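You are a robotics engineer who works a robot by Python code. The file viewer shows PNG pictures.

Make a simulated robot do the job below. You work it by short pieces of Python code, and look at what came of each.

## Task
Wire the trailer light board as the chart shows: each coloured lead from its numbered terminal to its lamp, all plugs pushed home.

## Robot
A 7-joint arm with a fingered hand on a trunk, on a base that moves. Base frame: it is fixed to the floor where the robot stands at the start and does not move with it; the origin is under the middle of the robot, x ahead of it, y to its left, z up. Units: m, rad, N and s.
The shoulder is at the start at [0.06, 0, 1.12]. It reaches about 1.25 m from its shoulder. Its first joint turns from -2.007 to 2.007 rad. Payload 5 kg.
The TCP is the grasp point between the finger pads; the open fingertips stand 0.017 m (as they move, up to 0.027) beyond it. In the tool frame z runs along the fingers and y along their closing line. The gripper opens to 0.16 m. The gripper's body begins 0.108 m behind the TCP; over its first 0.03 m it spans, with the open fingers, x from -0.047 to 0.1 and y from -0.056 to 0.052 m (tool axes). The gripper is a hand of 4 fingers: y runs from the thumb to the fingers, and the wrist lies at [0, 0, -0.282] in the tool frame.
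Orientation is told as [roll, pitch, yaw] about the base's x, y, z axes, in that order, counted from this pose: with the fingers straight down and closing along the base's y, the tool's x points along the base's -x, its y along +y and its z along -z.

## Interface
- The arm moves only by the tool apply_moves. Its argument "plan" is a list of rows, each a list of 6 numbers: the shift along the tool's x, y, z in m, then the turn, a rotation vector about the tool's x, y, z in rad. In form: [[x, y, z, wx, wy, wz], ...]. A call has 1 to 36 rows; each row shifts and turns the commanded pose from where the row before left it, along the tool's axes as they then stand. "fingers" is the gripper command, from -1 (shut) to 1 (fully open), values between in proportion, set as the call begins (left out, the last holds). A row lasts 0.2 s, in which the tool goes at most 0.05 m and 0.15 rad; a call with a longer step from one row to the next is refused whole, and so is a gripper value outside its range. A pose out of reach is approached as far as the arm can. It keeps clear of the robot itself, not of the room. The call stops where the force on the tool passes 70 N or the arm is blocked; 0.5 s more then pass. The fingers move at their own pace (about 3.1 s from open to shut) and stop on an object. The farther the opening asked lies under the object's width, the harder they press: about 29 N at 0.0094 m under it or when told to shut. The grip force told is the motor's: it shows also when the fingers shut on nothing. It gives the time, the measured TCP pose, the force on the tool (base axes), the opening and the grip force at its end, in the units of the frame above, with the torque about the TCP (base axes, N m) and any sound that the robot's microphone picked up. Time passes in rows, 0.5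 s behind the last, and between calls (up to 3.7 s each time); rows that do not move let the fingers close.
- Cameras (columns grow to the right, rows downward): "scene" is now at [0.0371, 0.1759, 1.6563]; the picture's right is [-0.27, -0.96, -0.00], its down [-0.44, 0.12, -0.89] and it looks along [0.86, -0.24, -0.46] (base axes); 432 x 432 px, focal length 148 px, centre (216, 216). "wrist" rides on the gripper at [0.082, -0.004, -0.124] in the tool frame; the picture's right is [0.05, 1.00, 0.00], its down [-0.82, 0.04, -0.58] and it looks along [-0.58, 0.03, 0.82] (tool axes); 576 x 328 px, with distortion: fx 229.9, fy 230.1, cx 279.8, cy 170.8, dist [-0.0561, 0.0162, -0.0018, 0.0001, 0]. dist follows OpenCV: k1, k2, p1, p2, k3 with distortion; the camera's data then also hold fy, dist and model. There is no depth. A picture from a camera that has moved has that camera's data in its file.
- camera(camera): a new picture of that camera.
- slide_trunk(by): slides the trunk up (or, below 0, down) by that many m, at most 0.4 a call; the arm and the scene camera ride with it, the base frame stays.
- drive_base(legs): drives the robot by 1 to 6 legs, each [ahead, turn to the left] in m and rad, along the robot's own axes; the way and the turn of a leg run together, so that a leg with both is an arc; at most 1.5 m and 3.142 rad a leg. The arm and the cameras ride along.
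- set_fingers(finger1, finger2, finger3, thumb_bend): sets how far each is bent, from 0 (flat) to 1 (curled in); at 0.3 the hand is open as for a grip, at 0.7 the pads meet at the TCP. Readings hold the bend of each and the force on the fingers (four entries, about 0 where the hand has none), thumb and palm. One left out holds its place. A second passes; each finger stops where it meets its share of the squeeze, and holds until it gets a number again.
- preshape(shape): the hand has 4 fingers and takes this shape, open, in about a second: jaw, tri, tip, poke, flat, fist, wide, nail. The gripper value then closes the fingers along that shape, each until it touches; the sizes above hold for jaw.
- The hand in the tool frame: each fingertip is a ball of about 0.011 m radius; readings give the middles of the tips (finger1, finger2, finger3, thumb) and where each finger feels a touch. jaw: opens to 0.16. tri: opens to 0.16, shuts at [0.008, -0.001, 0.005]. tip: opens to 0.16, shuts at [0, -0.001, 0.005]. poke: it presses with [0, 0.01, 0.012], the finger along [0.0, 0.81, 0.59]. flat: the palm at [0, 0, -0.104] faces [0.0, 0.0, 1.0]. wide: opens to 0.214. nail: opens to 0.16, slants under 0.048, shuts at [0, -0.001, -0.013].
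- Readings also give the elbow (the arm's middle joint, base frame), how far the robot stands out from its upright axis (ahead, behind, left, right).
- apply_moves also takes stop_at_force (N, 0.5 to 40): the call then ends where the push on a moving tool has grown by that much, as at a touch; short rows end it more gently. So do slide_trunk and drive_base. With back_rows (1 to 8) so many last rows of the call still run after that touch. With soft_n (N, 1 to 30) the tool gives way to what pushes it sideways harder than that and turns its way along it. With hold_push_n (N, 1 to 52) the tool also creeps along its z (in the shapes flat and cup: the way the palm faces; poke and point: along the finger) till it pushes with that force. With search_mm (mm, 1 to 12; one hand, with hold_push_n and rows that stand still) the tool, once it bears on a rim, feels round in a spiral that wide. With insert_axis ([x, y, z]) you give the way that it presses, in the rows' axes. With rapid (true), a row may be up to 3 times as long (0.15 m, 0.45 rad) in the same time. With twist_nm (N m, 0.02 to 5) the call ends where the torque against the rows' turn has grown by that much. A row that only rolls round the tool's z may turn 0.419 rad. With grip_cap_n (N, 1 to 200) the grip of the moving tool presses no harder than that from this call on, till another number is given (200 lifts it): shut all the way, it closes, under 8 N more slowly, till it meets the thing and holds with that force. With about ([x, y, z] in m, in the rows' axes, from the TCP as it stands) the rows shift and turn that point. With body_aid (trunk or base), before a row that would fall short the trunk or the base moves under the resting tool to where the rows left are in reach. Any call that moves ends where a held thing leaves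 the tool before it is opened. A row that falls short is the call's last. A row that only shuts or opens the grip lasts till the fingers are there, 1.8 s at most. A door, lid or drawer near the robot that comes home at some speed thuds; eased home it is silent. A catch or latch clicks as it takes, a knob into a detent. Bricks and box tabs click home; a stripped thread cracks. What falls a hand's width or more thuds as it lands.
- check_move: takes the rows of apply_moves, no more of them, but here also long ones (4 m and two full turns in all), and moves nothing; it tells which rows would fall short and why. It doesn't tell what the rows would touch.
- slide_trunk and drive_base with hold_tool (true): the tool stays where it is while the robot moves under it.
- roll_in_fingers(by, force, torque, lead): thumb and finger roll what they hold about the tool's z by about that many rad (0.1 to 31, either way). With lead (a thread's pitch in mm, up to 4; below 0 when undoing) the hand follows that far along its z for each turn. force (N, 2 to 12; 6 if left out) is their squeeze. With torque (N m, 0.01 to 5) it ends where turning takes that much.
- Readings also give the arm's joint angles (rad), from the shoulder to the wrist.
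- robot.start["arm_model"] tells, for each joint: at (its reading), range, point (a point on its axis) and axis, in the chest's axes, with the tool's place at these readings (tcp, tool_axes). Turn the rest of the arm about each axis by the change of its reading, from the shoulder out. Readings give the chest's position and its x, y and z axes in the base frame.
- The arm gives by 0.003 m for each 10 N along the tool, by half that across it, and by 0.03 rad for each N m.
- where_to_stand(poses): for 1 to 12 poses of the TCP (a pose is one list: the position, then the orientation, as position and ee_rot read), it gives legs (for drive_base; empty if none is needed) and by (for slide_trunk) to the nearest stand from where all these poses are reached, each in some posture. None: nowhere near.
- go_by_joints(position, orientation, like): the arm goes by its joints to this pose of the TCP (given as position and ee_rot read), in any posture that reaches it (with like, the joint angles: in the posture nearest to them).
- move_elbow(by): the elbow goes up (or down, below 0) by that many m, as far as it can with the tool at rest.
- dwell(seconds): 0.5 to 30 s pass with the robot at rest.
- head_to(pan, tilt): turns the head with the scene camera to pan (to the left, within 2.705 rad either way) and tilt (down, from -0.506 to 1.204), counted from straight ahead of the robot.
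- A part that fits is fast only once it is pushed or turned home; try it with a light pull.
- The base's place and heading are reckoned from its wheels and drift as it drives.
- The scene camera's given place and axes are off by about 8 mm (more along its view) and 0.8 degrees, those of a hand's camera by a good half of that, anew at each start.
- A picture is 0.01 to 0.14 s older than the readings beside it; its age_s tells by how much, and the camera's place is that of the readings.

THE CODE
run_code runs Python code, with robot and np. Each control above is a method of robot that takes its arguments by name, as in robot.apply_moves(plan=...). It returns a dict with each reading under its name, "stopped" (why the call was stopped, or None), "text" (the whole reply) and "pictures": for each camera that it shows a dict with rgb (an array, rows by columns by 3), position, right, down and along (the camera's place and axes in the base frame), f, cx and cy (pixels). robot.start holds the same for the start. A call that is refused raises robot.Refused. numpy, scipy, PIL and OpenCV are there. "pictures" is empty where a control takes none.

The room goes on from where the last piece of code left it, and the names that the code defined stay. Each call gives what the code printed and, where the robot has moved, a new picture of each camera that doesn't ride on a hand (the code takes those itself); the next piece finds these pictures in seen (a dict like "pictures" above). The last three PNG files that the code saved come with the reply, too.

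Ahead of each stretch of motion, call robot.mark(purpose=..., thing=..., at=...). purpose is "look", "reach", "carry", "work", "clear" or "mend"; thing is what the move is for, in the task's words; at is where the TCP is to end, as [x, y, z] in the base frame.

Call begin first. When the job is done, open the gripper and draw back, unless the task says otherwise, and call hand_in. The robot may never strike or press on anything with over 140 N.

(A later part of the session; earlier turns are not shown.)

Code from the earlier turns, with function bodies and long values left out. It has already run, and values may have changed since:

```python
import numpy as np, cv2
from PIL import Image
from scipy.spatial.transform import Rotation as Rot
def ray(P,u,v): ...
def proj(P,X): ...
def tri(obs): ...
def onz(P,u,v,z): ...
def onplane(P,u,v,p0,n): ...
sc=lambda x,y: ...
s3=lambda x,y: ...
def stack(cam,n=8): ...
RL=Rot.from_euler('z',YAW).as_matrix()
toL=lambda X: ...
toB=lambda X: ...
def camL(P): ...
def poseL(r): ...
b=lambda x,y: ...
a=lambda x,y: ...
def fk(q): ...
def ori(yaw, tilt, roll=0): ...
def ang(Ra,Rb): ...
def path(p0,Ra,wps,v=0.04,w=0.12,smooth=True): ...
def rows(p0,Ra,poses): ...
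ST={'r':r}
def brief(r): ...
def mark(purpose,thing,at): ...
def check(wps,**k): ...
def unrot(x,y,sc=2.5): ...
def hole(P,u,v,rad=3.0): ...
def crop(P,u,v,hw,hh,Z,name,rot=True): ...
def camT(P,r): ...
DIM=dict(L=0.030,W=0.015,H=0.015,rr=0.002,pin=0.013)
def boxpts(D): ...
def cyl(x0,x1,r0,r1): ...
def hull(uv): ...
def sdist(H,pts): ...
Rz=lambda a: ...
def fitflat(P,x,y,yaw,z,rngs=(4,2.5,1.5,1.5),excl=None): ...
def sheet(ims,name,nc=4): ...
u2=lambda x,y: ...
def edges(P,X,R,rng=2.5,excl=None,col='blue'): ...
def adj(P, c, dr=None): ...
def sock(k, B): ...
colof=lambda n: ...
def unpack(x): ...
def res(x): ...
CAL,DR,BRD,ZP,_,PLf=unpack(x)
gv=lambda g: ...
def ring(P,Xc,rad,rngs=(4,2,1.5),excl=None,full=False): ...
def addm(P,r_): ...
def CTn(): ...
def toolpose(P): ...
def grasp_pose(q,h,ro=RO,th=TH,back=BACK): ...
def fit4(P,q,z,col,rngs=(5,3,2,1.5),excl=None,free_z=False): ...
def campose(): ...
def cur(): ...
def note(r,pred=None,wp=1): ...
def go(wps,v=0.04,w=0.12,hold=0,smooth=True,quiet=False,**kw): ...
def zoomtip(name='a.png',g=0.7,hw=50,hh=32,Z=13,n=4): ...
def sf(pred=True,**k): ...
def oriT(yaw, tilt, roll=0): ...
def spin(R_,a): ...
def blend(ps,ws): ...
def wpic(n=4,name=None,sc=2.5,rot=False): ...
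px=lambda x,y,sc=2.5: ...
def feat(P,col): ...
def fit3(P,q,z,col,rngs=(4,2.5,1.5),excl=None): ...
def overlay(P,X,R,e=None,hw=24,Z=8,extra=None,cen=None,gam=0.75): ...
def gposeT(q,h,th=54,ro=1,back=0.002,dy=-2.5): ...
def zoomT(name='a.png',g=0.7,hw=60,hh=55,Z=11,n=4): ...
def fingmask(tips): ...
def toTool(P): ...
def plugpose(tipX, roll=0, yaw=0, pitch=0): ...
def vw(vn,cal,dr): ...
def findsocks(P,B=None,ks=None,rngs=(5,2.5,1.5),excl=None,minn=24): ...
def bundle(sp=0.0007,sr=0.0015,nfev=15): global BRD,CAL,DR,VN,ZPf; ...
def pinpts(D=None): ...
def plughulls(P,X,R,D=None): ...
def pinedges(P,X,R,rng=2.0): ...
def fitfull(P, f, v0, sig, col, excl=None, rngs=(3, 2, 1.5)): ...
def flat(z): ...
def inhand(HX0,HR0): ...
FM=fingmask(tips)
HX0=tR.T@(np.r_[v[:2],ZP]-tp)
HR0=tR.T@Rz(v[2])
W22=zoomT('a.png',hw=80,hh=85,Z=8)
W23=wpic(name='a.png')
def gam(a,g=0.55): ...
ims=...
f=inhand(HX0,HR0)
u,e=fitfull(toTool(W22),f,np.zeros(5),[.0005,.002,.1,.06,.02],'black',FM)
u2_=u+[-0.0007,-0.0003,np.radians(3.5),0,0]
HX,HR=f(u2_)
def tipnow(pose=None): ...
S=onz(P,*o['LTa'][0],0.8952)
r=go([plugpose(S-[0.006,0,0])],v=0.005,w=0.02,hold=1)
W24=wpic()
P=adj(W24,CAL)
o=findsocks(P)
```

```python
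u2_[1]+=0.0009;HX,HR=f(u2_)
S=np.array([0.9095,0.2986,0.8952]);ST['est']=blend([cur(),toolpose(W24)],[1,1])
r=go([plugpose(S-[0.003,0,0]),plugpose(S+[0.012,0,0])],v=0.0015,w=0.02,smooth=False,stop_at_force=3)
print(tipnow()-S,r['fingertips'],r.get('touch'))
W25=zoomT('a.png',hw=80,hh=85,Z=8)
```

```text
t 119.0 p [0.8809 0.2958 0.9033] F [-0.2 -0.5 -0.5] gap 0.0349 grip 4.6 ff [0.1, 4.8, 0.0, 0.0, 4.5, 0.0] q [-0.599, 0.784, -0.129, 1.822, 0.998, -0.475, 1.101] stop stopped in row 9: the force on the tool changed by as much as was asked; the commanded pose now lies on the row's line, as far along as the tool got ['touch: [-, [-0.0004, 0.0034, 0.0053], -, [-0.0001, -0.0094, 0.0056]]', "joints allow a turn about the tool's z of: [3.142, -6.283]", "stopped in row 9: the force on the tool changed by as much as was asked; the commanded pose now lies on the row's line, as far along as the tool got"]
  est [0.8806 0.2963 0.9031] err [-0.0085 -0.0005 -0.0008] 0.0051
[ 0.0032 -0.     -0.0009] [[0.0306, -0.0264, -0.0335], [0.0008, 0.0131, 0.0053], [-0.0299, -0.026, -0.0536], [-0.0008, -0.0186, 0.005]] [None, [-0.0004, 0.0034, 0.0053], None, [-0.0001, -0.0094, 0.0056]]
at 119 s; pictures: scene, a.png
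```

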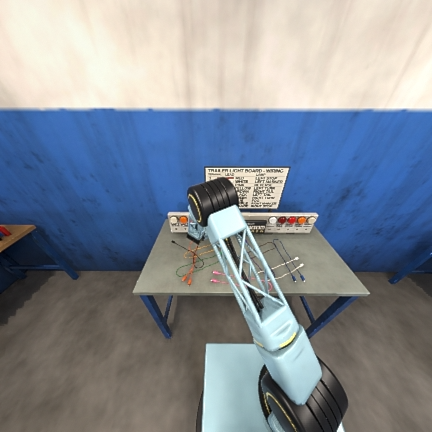

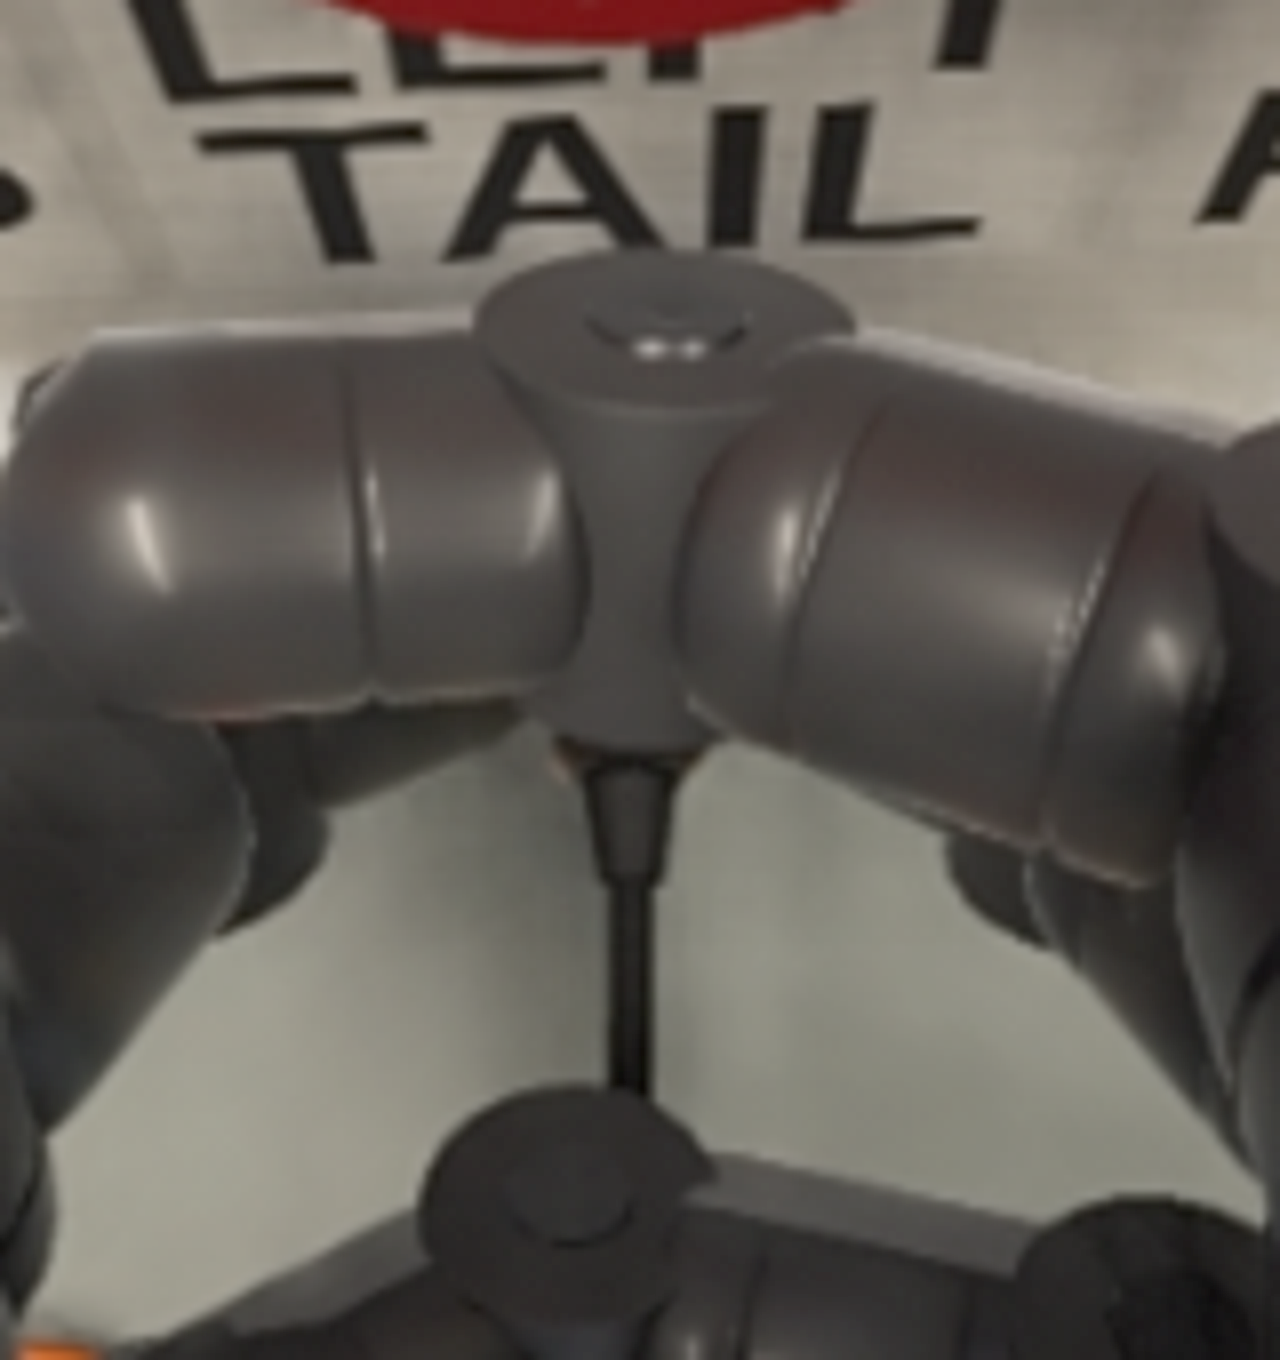

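```python
p_,R_=cur()
r=go([(p_+[0.004,0,0],R_)],v=0.001,smooth=False,stop_at_force=8,hold=2)
print(tipnow()-S,r['fingertips'],r.get('touch'))
W26=wpic()
ims=[gam(np.array(Image.fromarray(W['rgb']).crop((242,165,302,235)).resize((480,560),Image.BICUBIC))) for W in(W24,W25,W26)]
sheet(ims,'a.png',3)
```

```text
t 120.7 p [0.8818 0.2963 0.9017] F [-5.5 -0.6  1. ] gap 0.0345 grip 5.2 ff [0.0, 5.5, 0.1, 0.0, 4.9, 0.0] q [-0.592, 0.784, -0.126, 1.817, 0.993, -0.466, 1.107] stop None ['mean force: [-2.67, -4.37, 0.35]', 'touch: [-, [-0.0005, 0.0037, 0.0043], -, [0.0002, -0.0091, 0.006]]', "joints allow a turn about the tool's z of: [3.142, -6.283]"]
  est [0.8837 0.2962 0.9027] err [-0.0028  0.     -0.0014] 0.0102
[ 0.0063 -0.0001 -0.0013] [[0.0306, -0.0264, -0.0335], [0.0008, 0.0131, 0.0053], [-0.0299, -0.026, -0.0536], [-0.0008, -0.0186, 0.005]] [None, [-0.0005, 0.0037, 0.0043], None, [0.0002, -0.0091, 0.006]]
at 121 s; pictures: scene, a.png
```

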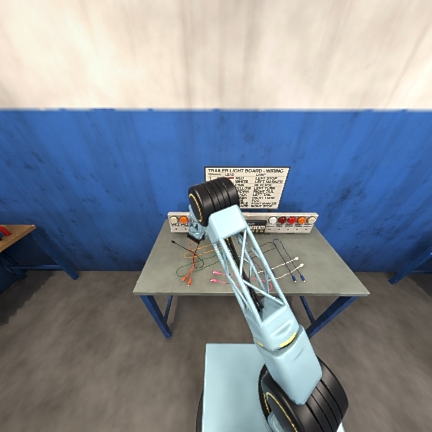

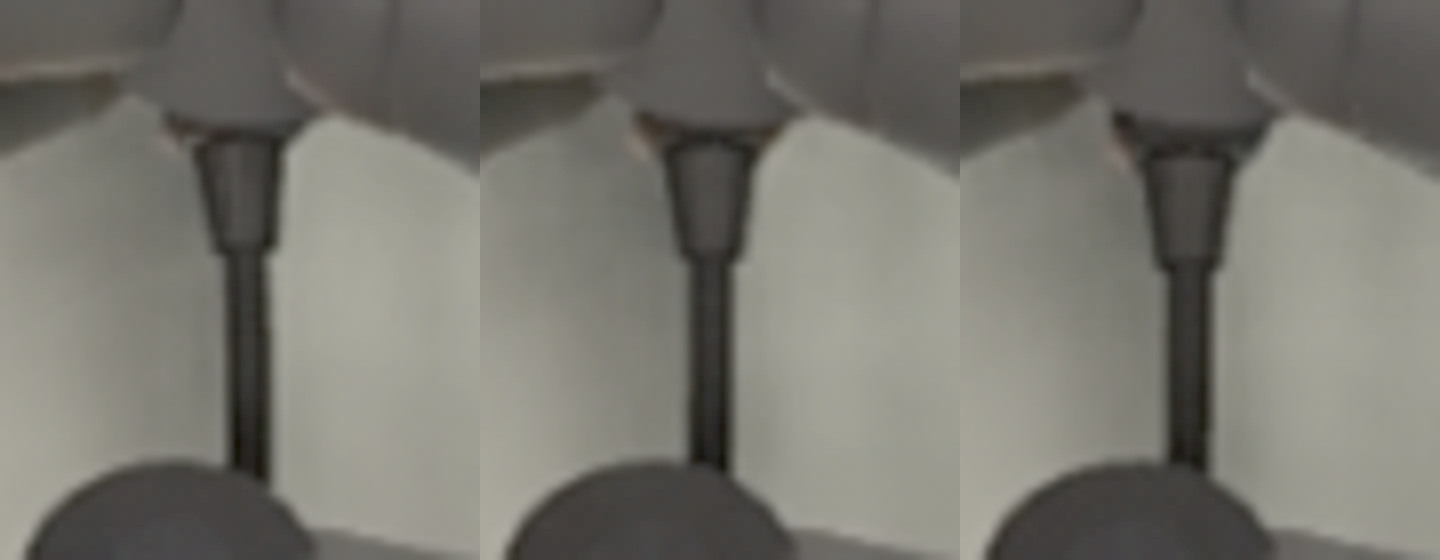

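```python
def prof(W):
    g=W['rgb'].astype(float).mean(2)[170:225,258:286];bg=np.minimum(g[:,:3].mean(1),g[:,-3:].mean(1))
    d=np.clip(1-g/bg[:,None],0,1);m=np.clip(d/0.6,0,1);w=m.sum(1);c=(m*np.arange(258,286)).sum(1)/(w+1e-9)
    return w,c
for nm,W in(('22',W22),('24',W24),('25',W25),('26',W26)):
    w_,c_=prof(W);print(nm,'w',w_[18:36].round(1));print('   c',c_[[18,22,26,32,40,48]].round(1))
for nm,W in(('22',W22),('24',W24),('25',W25),('26',W26)):
    P=adj(W,CAL);o=findsocks(P);tp,tR=toolpose(W)
    ds=np.array([onz(P,*q[0],0.8952)-sock(k,BRD) for k,q in o.items() if k in('LS','FOG','1','2')]);S_=sock('LTa',BRD)+ds.mean(0)
    print(nm,tp,'socket',S_,'tip-socket',tipnow((tp,tR))-S_)
print([ (s_,proj(toTool(W22),f(u)[0]-f(u)[1][:,0]*s_)[0]) for s_ in(0.021,0.022,0.023,0.024)])
print([ (s_,proj(toTool(W22),HX-HR[:,0]*s_)[0]) for s_ in(0.021,0.022,0.023,0.024,0.025)])
```

```text
22 w [11.6 11.3 11.  10.9 10.7 10.3  9.7  8.7  8.6  8.6  8.8  8.7  8.6  8.7  8.4  8.4  8.4  8.5]
   c [270.9 270.7 270.2 270.3 270.5 269.9]
24 w [10.8 10.8 10.5 10.3  9.8  9.4  9.2  8.9  7.9  6.   6.   6.2  6.6  6.8  6.8  6.8  6.9  6.8]
   c [270.7 271.2 271.4 271.5 271.7 271.6]
25 w [10.8 10.5 10.5 10.5  9.9  9.8  9.8  9.6  9.2  8.1  6.6  6.6  6.9  6.9  6.8  6.8  6.8  6.9]
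   c [269.7 269.6 269.7 269.6 269.7 269.5]
26 w [11.6 11.4 11.3 11.4 11.  10.6 10.3 10.   9.7  9.5  8.6  7.2  7.   7.3  7.3  7.2  7.2  7.3]
   c [269.5 269.4 269.6 269.3 269.3 269.3]
22 [0.8516 0.2961 0.9051] socket [0.9084 0.2977 0.8952] tip-socket [-0.0249  0.0032  0.0011]
24 [0.8715 0.2974 0.9052] socket [0.9091 0.2978 0.8952] tip-socket [-0.0054  0.0018  0.0012]
25 [0.8803 0.2968 0.9028] socket [0.9076 0.299  0.8952] tip-socket [ 0.0048  0.0001 -0.0012]
26 [0.8827 0.2955 0.9026] socket [0.9079 0.2978 0.8952] tip-socket [ 0.007   0.     -0.0015]
[(0.021, array([272.2128, 190.2438])), (0.022, array([272.2047, 191.739 ])), (0.023, array([272.1967, 193.24  ])), (0.024, array([272.1887, 194.7468]))]
[(0.021, array([272.8936, 191.2898])), (0.022, array([272.9806, 192.7862])), (0.023, array([273.068 , 194.2884])), (0.024, array([273.1557, 195.7963])), (0.025, array([273.2438, 197.3099]))]
at 121 s; pictures: none, as the robot has not moved
```

```python
ST['est']=blend([poseL(r),toolpose(W26)],[1,1])
r=robot.apply_moves(plan=[[0.]*6],grip_cap_n=30)
r=sf(finger2=0.76)
p_,R_=cur()
r=go([(p_+[0.008,0,0.001],R_)],v=0.001,smooth=False,stop_at_force=16,hold=2)
def depth():
    W=wpic();P=adj(W,CAL);o=findsocks(P);tp,tR=toolpose(W)
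    ds=np.array([onz(P,*q[0],0.8952)-sock(k,BRD) for k,q in o.items() if k in('LS','FOG','1','2')]);S_=sock('LTa',BRD)+ds.mean(0)
    w_,c_=prof(W);print(tp,'tip-socket',tipnow((tp,tR))-S_,w_[22:40].round(1));return W
print(r['text']);W27=depth()
Image.fromarray(W27['rgb']).resize((1440,820),Image.BICUBIC).save('a.png')
```

```text
t 122.5 p [0.8824 0.297  0.9041] F [-4.  -0.7  1. ] gap 0.0507 grip 9.1 ff [0.0, 10.0, 0.1, 0.0, 8.4, 0.1] q [-0.592, 0.784, -0.126, 1.817, 0.991, -0.466, 1.107] stop None ['mean force: [-1.49, -4.59, 0.43]', 'touch: [-, [-0.0004, 0.0021, 0.0051], -, [-0.0008, -0.011, 0.0056]]']
   [[0.0303, -0.0249, -0.0518], [-0.0003, 0.0104, 0.0048], [-0.0307, -0.0257, -0.0525], [0.0003, -0.0203, 0.0061]] [1.0, 0.71, 1.0, 0.36]
t 125.1 p [0.8862 0.2957 0.9041] F [-17.1  -1.8   1.4] gap 0.0505 grip 12.2 ff [0.1, 14.8, 0.0, 0.0, 9.5, 0.0] q [-0.592, 0.787, -0.131, 1.806, 1.004, -0.454, 1.091] stop None ['mean force: [-5.52, -15.14, 1.6]', 'touch: [-, [0.0007, 0.0019, 0.0038], -, [-0.0003, -0.0116, 0.005]]', "joints allow a turn about the tool's z of: [3.142, -6.283]"]
  est [0.886  0.2965 0.9037] err [-0.004  -0.0004  0.0005] 0.0065
t: 125.1
position: [0.9737, -0.0626, 0.9041]
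ee_rot: [-0.046, 0.92, -2.193]
force: [-6.6, -15.9, 1.4]
mean force: [-5.52, -15.14, 1.6]
moment: [-0.06, 0.05, 0.02]
finger_gap: 0.0505
grasp_force: 12.2
shape: fingers
bend: [1.0, 0.71, 1.0, 0.36]
finger forces: [0.1, 14.8, 0.0, 0.0, 9.5, 0.0]
fingertips: [[0.0303, -0.0249, -0.0518], [0.0005, 0.0089, 0.0038], [-0.0307, -0.0257, -0.0525], [0.0003, -0.0203, 0.0061]]
touch: [-, [0.0007, 0.0019, 0.0038], -, [-0.0003, -0.0116, 0.005]]
joint angles: [-0.592, 0.787, -0.131, 1.806, 1.004, -0.454, 1.091]
elbow: [0.8175, -0.5305, 1.4416]
joints allow a turn about the tool's z of: [3.142, -6.283]
trunk travel left (down, up): [-0.475, 0.515]
robot x, y, heading: [0.8209, -0.9641, 1.068]
stands out: [0.894, 0.31, 0.377, 0.35]
chest position: [0.8183, -0.9669, 1.1201]
chest axes: [[0.4799, 0.8773, 0.0008], [-0.8773, 0.4799, 0.0], [-0.0004, -0.0007, 1.0]]
head pan, tilt: [0.0, 0.621]
[0.8858 0.2973 0.9034] tip-socket [ 0.0103  0.0003 -0.0008] [0.1 0.4 3.9 7.2 7.  7.2 7.3 6.7 7.2 7.  6.5 6.  5.8 5.8 5.9 6.  6.  6. ]
at 125 s; pictures: scene, a.png
```

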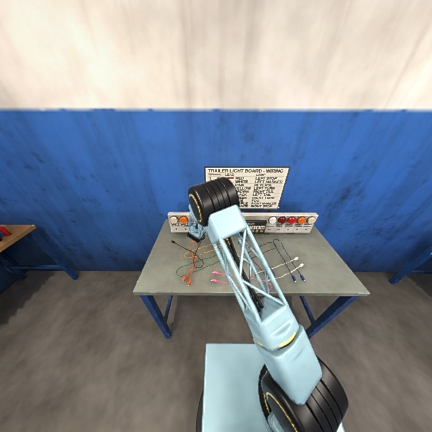

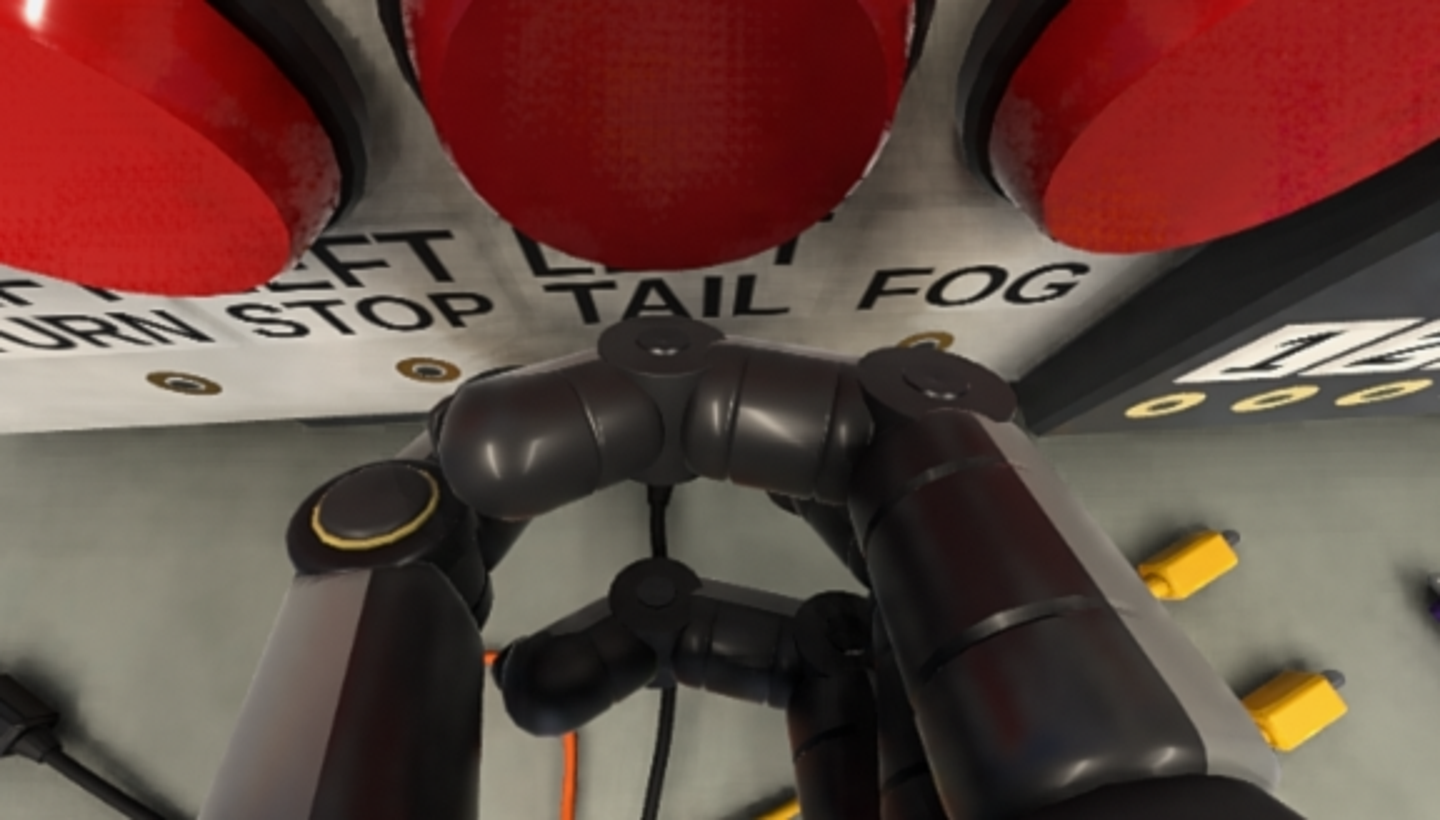

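```python
ims=[gam(np.array(Image.fromarray(W['rgb']).crop((235,170,305,235)).resize((700,650),Image.BICUBIC))) for W in(W26,W27)]
sheet(ims,'a.png',3)
for W,uv in((W26,(269.5,198.2)),(W27,(263,201.5))):
    P=adj(W,CAL);o=findsocks(P)
    ds=np.array([onz(P,*q[0],0.8952)-sock(k,BRD) for k,q in o.items() if k in('LTu','LS','FOG','1','2')]);S_=sock('LTa',BRD)+ds.mean(0)
    print(list(o),S_,onz(P,*uv,0.8952)-S_)
```

```text
['LTu', 'LS', 'FOG', '1', '2', '3'] [0.908  0.2976 0.8952] [-0.0426  0.0025 -0.    ]
['LTu', 'LS', '1', '3'] [0.9078 0.299  0.8952] [-0.0411  0.0071 -0.    ]
at 125 s; pictures: a.png
```

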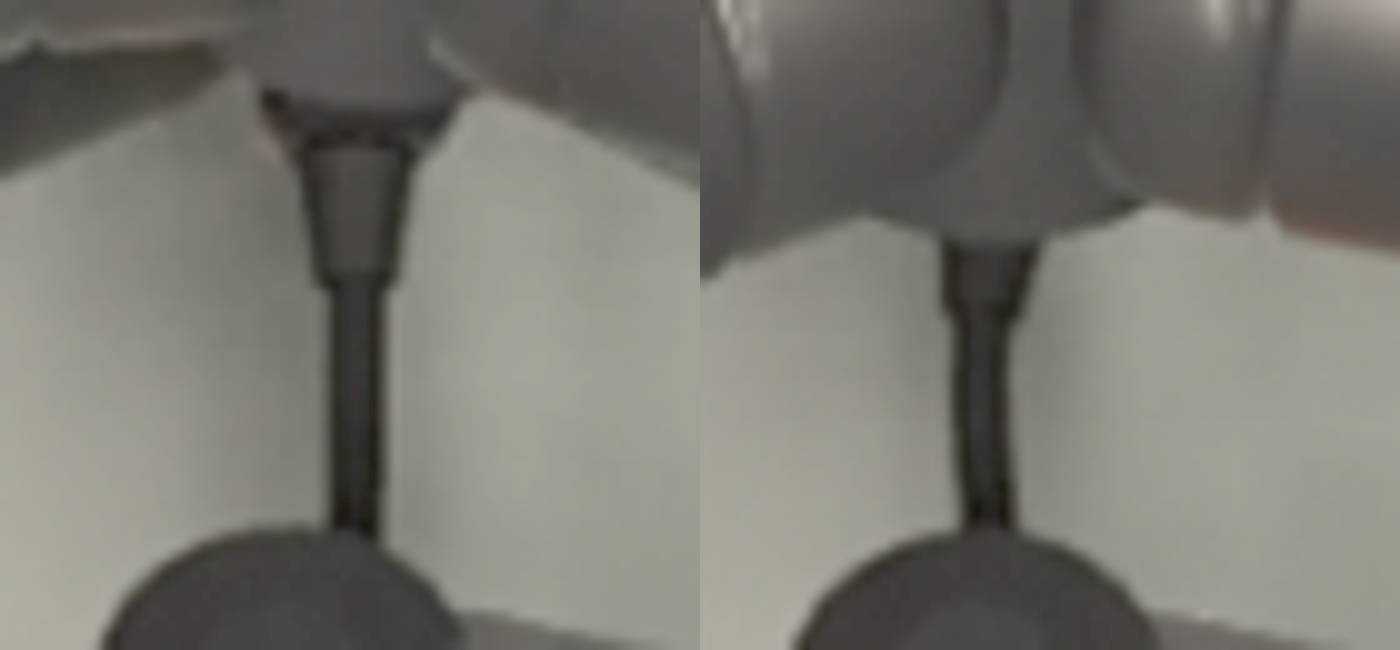

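```python
p_,R_=cur()
r=go([(p_+[-0.0025,-0.001,0],R_),(p_+[-0.0025,-0.0042,0],R_)],v=0.001,smooth=False,hold=2)
print(r['fingertips'],r.get('touch'),np.array(r['mean force'])@RL)
W28=depth()
def relief(W):
    g=W['rgb'].astype(float).mean(2);out=[]
    for v_ in range(197,214):
        row=g[v_,252:288];bg=np.median(np.r_[row[:4],row[-4:]]);m=np.clip((1-row/bg)/0.6,0,1);m[m<0.25]=0
        out.append((v_,round(m.sum(),1),round((m*np.arange(252,288)).sum()/(m.sum()+1e-9),1)))
    return out
print(relief(W28))
sheet([gam(np.array(Image.fromarray(W['rgb']).crop((235,170,305,235)).resize((700,650),Image.BICUBIC))) for W in(W27,W28)],'a.png',3)
```

```text
t 126.8 p [0.8854 0.2947 0.9058] F [-9.7  2.1  1.7] gap 0.0508 grip 9.7 ff [0.1, 9.9, 0.0, 0.1, 10.7, 0.0] q [-0.583, 0.784, -0.124, 1.813, 0.984, -0.457, 1.105] stop None ['mean force: [-6.26, -7.05, 0.72]', 'touch: [-, [-0.0004, 0.0013, 0.004], -, [0.0, -0.0122, 0.0046]]', "joints allow a turn about the tool's z of: [3.142, -6.283]"]
  est [0.8843 0.2932 0.9043] err [0.0018 0.0025 0.0021] 0.004
[[0.0303, -0.0249, -0.0518], [0.0002, 0.008, 0.0038], [-0.0307, -0.0257, -0.0525], [-0.0004, -0.0221, 0.006]] [None, [-0.0004, 0.0013, 0.004], None, [0.0, -0.0122, 0.0046]] [-9.1856  2.1248  0.72  ]
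[0.8856 0.2943 0.9043] tip-socket [ 0.0093 -0.0013  0.0001] [0.1 0.3 2.2 5.7 6.4 6.5 6.1 6.8 7.4 6.9 6.3 6.2 6.2 6.2 6.2 6.2 6.2 6.2]
[(197, np.float64(12.0), np.float64(262.4)), (198, np.float64(12.2), np.float64(262.5)), (199, np.float64(12.1), np.float64(262.6)), (200, np.float64(12.3), np.float64(262.8)), (201, np.float64(12.2), np.float64(262.9)), (202, np.float64(11.6), np.float64(263.4)), (203, np.float64(11.9), np.float64(263.1)), (204, np.float64(11.5), np.float64(263.4)), (205, np.float64(11.3), np.float64(263.5)), (206, np.float64(11.3), np.float64(263.5)), (207, np.float64(11.2), np.float64(263.4)), (208, np.float64(10.9), np.float64(263.7)), (209, np.float64(10.7), np.float64(263.8)), (210, np.float64(10.6), np.float64(263.8)), (211, np.float64(10.3), np.float64(264.1)), (212, np.float64(10.2), np.float64(264.1)), (213, np.float64(9.8), np.float64(264.8))]
at 128 s; pictures: scene, a.png
```

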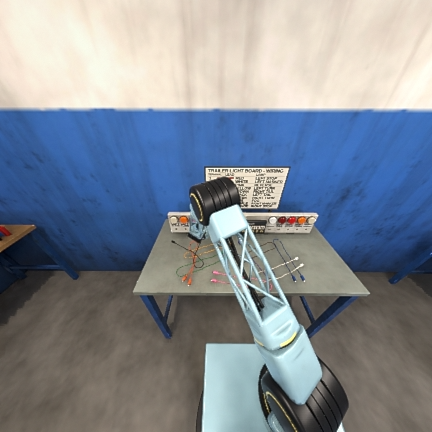

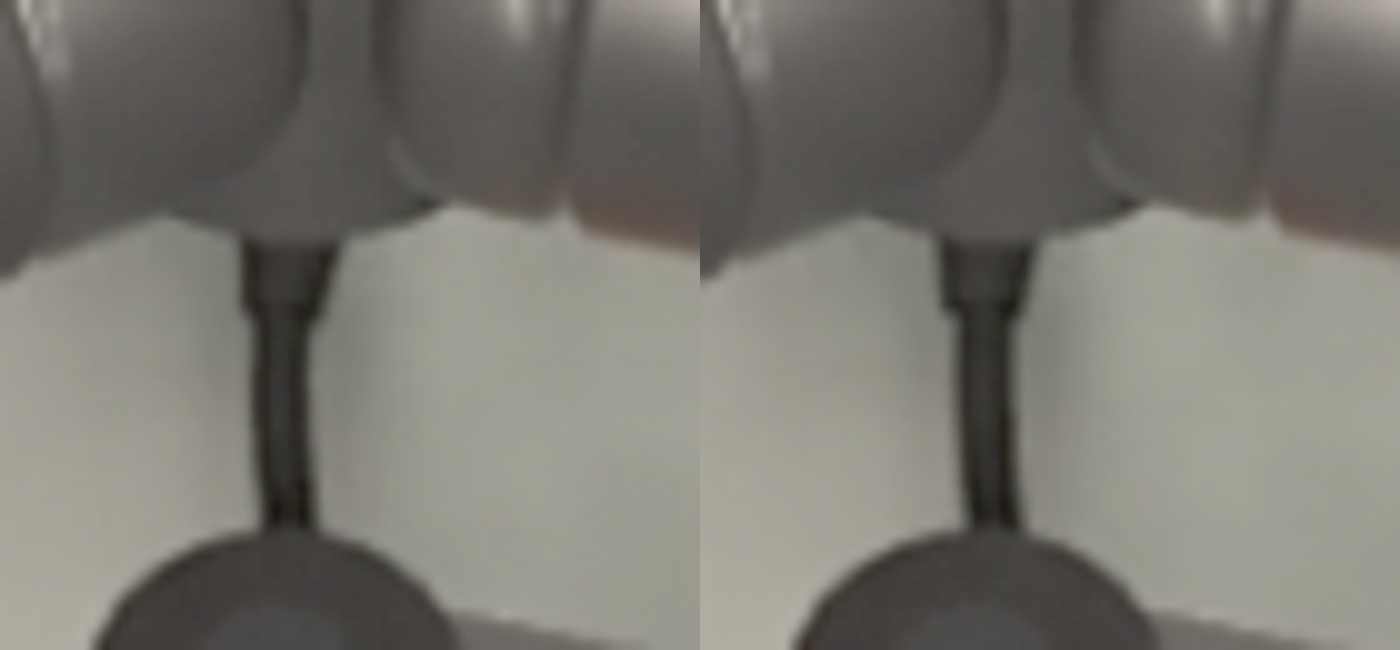

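```python
p_,R_=cur()
r=go([(p_+[-0.001,-0.0012,0],R_),(p_+[0.009,-0.0012,0],R_)],v=0.001,smooth=False,stop_at_force=14,hold=2)
print(r['fingertips'],r.get('touch'),np.array(r.get('mean force',r['force']))@RL)
W29=depth()
def reliefpos(W,uv):
    P=adj(W,CAL);o=findsocks(P)
    ds=np.array([onz(P,*q[0],0.8952)-sock(k,BRD) for k,q in o.items() if k in('LTu','LS','FOG','1','2')]);S_=sock('LTa',BRD)+ds.mean(0)
    return onz(P,*uv,0.8952)-S_
print(reliefpos(W28,(263.3,201.3)))
sheet([gam(np.array(Image.fromarray(W['rgb']).crop((235,170,305,235)).resize((700,650),Image.BICUBIC))) for W in(W28,W29)],'a.png',3)
```

```text
t 133.7 p [0.8853 0.2945 0.9048] F [-6.6  0.5  0.2] gap 0.0508 grip 9.4 ff [0.0, 9.9, 0.0, 0.1, 9.2, 0.0] q [-0.578, 0.78, -0.12, 1.813, 0.976, -0.449, 1.1] stop stopped in row 11: the force on the tool changed by as much as was asked; the commanded pose now lies on the row's line, as far along as the tool got ['touch: [-, [0.0003, 0.0013, 0.0046], -, [-0.0001, -0.0116, 0.0051]]', "joints allow a turn about the tool's z of: [3.142, -6.283]", "stopped in row 11: the force on the tool changed by as much as was asked; the commanded pose now lies on the row's line, as far along as the tool got"]
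  est [0.8855 0.2942 0.9045] err [-0.008   0.0025  0.0005] 0.0109
[[0.0303, -0.0249, -0.0518], [0.0002, 0.008, 0.0038], [-0.0307, -0.0257, -0.0525], [-0.0004, -0.0221, 0.006]] [None, [0.0003, 0.0013, 0.0046], None, [-0.0001, -0.0116, 0.0051]] [-6.552   0.5303  0.2   ]
[0.8857 0.2939 0.9041] tip-socket [ 0.0096 -0.0015 -0.0002] [0.  0.7 5.7 7.6 8.  7.6 7.6 8.  8.  7.6 6.8 6.6 6.6 6.7 6.7 6.7 6.8 6.8]
[-0.0418  0.0049 -0.    ]
at 134 s; pictures: scene, a.png
```

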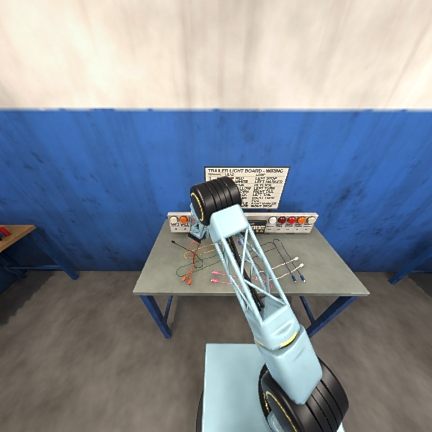

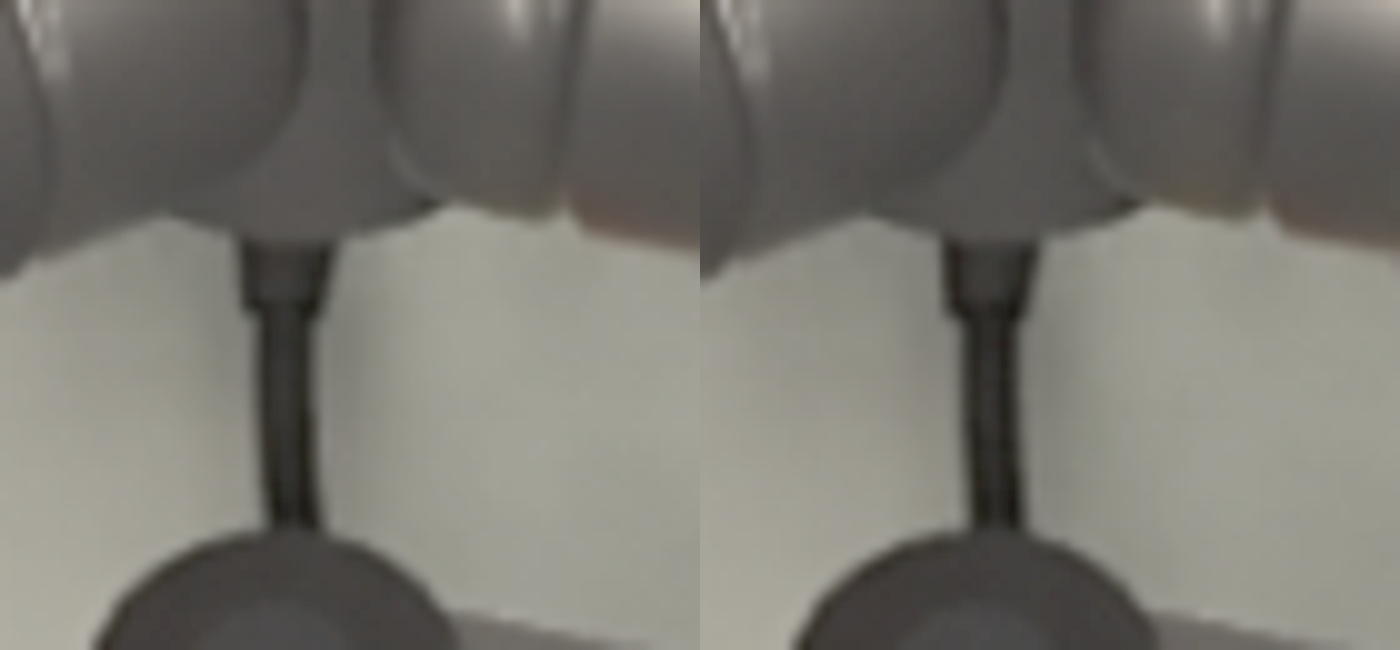

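```python
p_,R_=cur()
r=go([(p_+[-0.0055,0,0],R_)],v=0.001,smooth=False,hold=2)
print(r['fingertips'],r.get('touch'),np.array(r.get('mean force',r['force']))@RL)
W30=depth()
sheet([gam(np.array(Image.fromarray(W['rgb']).crop((235,110,305,235)).resize((560,1000),Image.BICUBIC))) for W in(W29,W30)],'a.png',3)
```

```text
t 135.3 p [0.8827 0.2938 0.9031] F [2.7 0.1 0.3] gap 0.0509 grip 7.9 ff [0.0, 7.7, 0.1, 0.0, 7.8, 0.1] q [-0.578, 0.78, -0.117, 1.82, 0.972, -0.459, 1.108] stop None ['mean force: [1.66, 3.02, -0.26]', 'touch: [-, [-0.0003, -0.0001, 0.004], -, [0.0001, -0.0135, 0.0058]]', "joints allow a turn about the tool's z of: [3.142, -6.283]"]
  est [0.8814 0.2942 0.904 ] err [ 0.0027 -0.0004 -0.0014] 0.0044
[[0.0303, -0.0249, -0.0518], [0.0002, 0.008, 0.0038], [-0.0307, -0.0257, -0.0525], [0.0006, -0.0231, 0.0057]] [None, [-0.0003, -0.0001, 0.004], None, [0.0001, -0.0135, 0.0058]] [ 3.4461 -0.0131 -0.26  ]
[0.8843 0.2948 0.9033] tip-socket [ 0.0076 -0.0017 -0.001 ] [0.1 1.1 6.  7.5 7.4 7.4 8.  7.5 6.6 6.4 6.4 6.4 6.5 6.4 6.4 6.3 6.1 6.1]
at 135 s; pictures: scene, a.png
```

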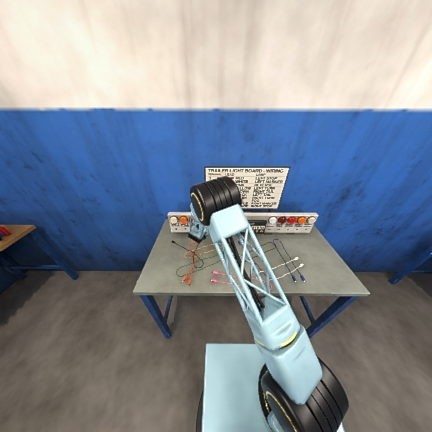

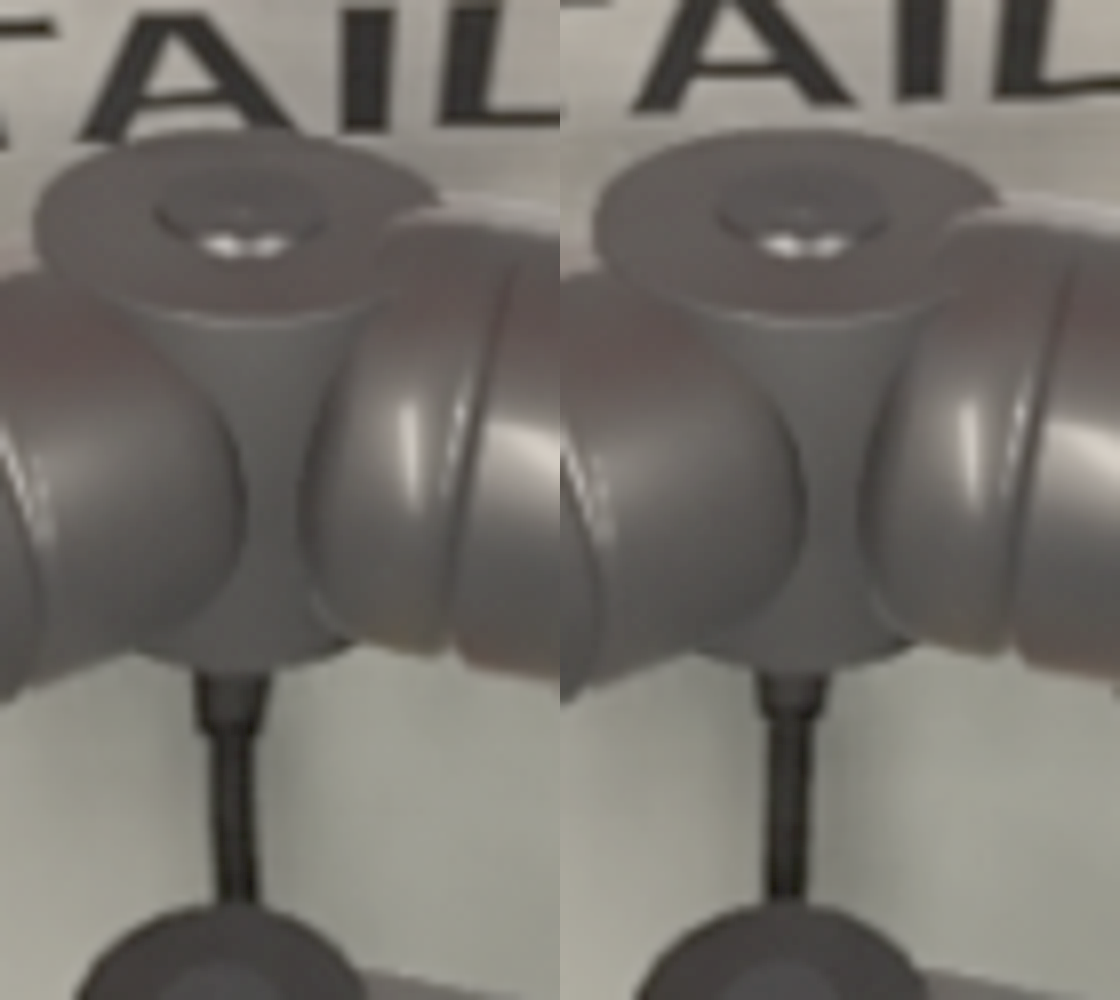

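```python
mark('clear','black lead',[0.85,0.295,0.915])
p_,R_=cur()
r=go([(p_+[0.0015,0,0],R_)],v=0.002,smooth=False)
r=sf(finger2=0.62,thumb_bend=0.6)
```

```text
t 135.7 p [0.883  0.2939 0.9029] F [ 2.2 -0.2  0.8] gap 0.0509 grip 7.5 ff [0.1, 8.2, 0.1, 0.1, 7.8, 0.1] q [-0.578, 0.782, -0.117, 1.819, 0.972, -0.459, 1.107] stop None ['touch: [-, [0.0002, 0.0003, 0.0034], -, [0.0005, -0.0126, 0.0054]]', "joints allow a turn about the tool's z of: [3.142, -6.283]"]
  est [0.8833 0.2943 0.9036] err [ 0.0001 -0.0003 -0.0011] 0.0027
t 136.6 p [0.8825 0.2941 0.9029] F [-0.6  0.  -0.1] gap 0.0509 grip 0.1 ff [0.0, 0.0, 0.0, 0.1, 0.0, 0.0] q [-0.578, 0.782, -0.117, 1.819, 0.974, -0.457, 1.107] stop None ['mean force: [0.25, 0.16, 0.41]']
   [[0.0303, -0.0249, -0.0518], [0.0, 0.0255, 0.0064], [-0.0307, -0.0257, -0.0525], [0.0003, -0.0347, 0.0052]] [1.0, 0.62, 1.0, 0.37]
at 137 s; pictures: scene
```

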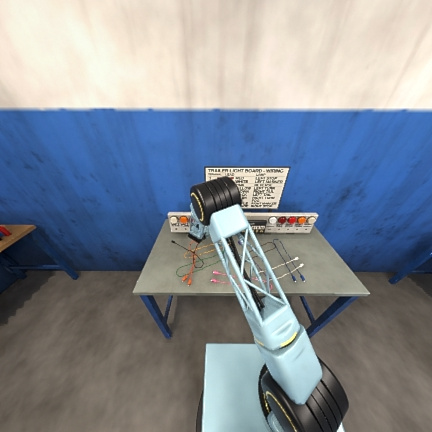

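```python
p_,R_=cur()
r=go([(p_+[-0.035,0,0.012],R_)],v=0.012)
r=sf(finger1=0.0)
W31=wpic(name='a.png')
```

```text
t 138.2 p [0.849  0.2934 0.9156] F [-0.2 -0.8 -0.9] gap 0.0509 grip 0.1 ff [0.0, 0.1, 0.0, 0.0, 0.0, 0.0] q [-0.592, 0.724, -0.099, 1.906, 0.965, -0.496, 1.127] stop None ["joints allow a turn about the tool's z of: [3.142, -6.283]"]
  est [0.8485 0.294  0.9153] err [ 0.0007 -0.0011  0.0003] 0.001
t 139.5 p [0.8491 0.2933 0.9161] F [ 0.9 -1.2 -0.2] gap 0.037 grip 0.1 ff [0.1, 0.0, 0.0, 0.1, 0.0, 0.0] q [-0.593, 0.724, -0.099, 1.906, 0.967, -0.494, 1.126] stop None ['mean force: [-0.02, -0.11, -0.05]']
   [[0.0299, -0.0001, -0.0188], [-0.0004, 0.0273, 0.0055], [-0.0307, -0.0257, -0.0525], [0.0003, -0.0347, 0.0052]] [0.8, 0.62, 1.0, 0.37]
at 139 s; pictures: scene, a.png
```

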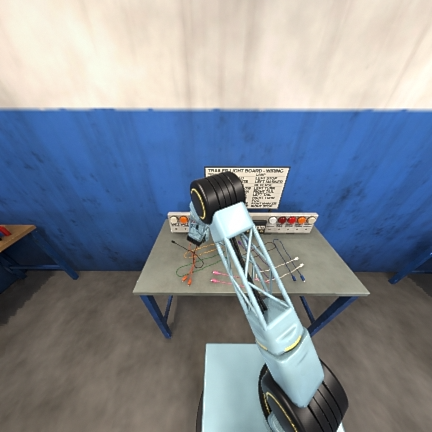

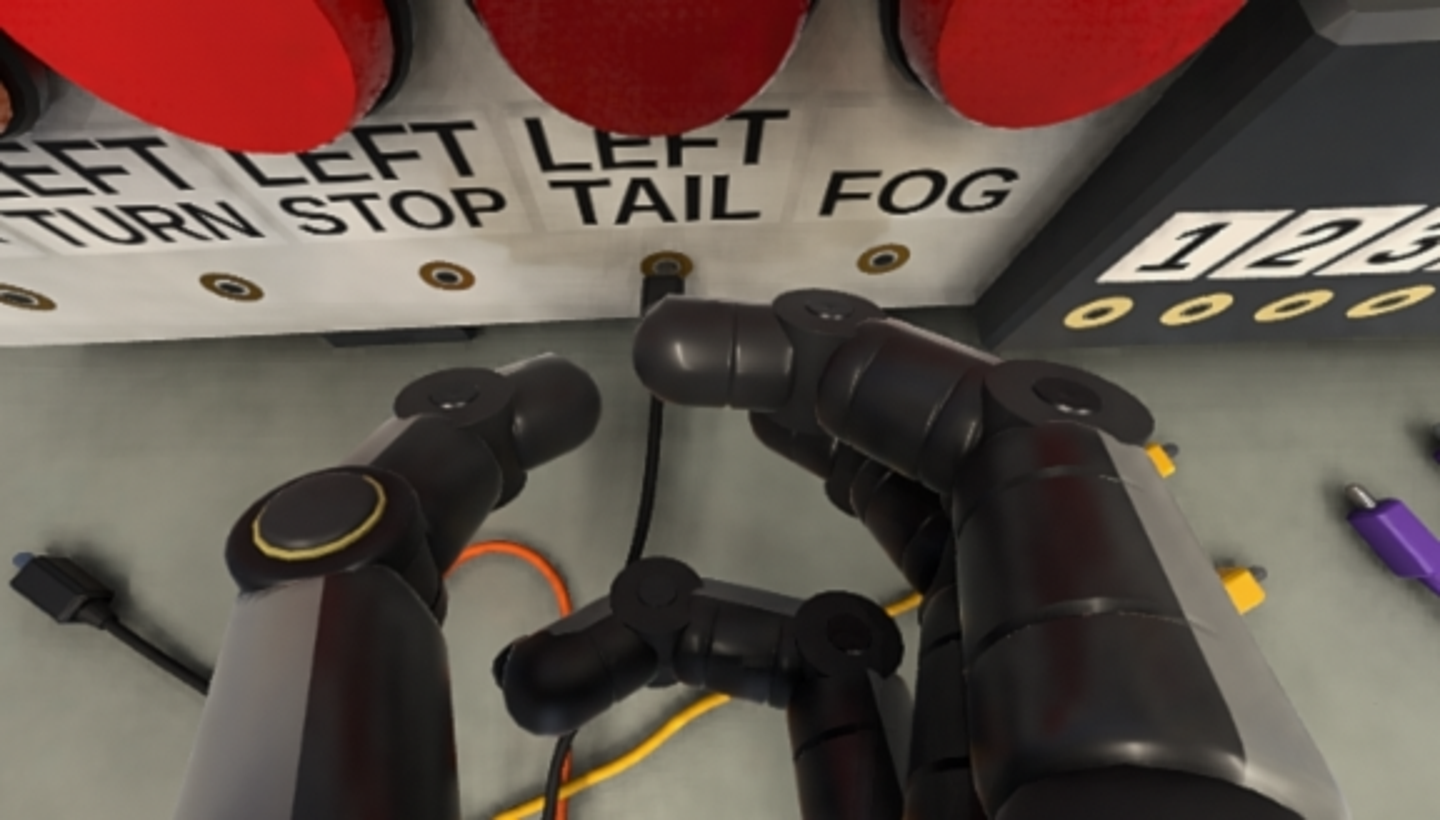

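```python
r=robot.dwell(seconds=3.5);note(r,cur(),1);brief(r);print(r['fingertips'],r['bend'])
W32=wpic(6);P=adj(W32,CAL);o=findsocks(P)
def boardshift(P,o,skip=()):
    ds=np.array([onz(P,*q[0],BRD[2])-sock(k,BRD) for k,q in o.items() if k not in skip]);return np.median(ds,0),ds
sh,ds=boardshift(P,o,('LTa',));S=sock('LTa',BRD)+sh;print(list(o),sh)
def insock(S,roll=0):
    def f(v):
        R_=Rot.from_euler('ZYX',[v[1]+BRD[3],-v[2],v[3]+np.radians(roll)]).as_matrix()
        return S+np.array([0,v[4],v[5]])-R_[:,0]*(DIM['L']/2+v[0]),R_
    return f
fS=insock(S);v,e=fitfull(P,fS,[0.005,-0.1,0,0,0,0],[.005,.1,.05,.05,.0006,.0005],'black',None,(4,2.5,1.5))
print('gap mm',v[0]*1000,np.degrees(v[1:4]),v[4:]*1000)
t=np.linspace(0,2*np.pi,40)
sheet([overlay(P,*fS(v),e,hw=36,Z=12,extra=[proj(P,S+0.008*np.c_[0*t,np.cos(t),np.sin(t)])]),gam(np.array(Image.fromarray(W32['rgb']).crop((230,90,302,162)).resize((864,864),Image.BICUBIC)),0.7)],'a.png')
```

```text
t 143.0 p [0.8491 0.2934 0.9161] F [-0.4 -0.2 -0.5] gap 0.1297 grip 0.0 ff [0.1, 0.0, 0.0, 0.0, 0.1, 0.1] q [-0.593, 0.724, -0.099, 1.906, 0.967, -0.494, 1.126] stop None ['mean force: [0.09, -0.01, -0.11]']
[[0.0298, 0.1074, -0.0054], [-0.0004, 0.0273, 0.0055], [-0.0307, -0.0257, -0.0525], [0.0003, -0.0347, 0.0052]] [0.18, 0.62, 1.0, 0.6]
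['LTu', 'LS', 'LTa', 'FOG', '1', '3', '4'] [-0.0009 -0.0002  0.    ]
gap mm 5.626268216135793 [-5.5636  2.769   1.1391] [0.4333 0.1335]
at 143 s; pictures: scene, a.png
```

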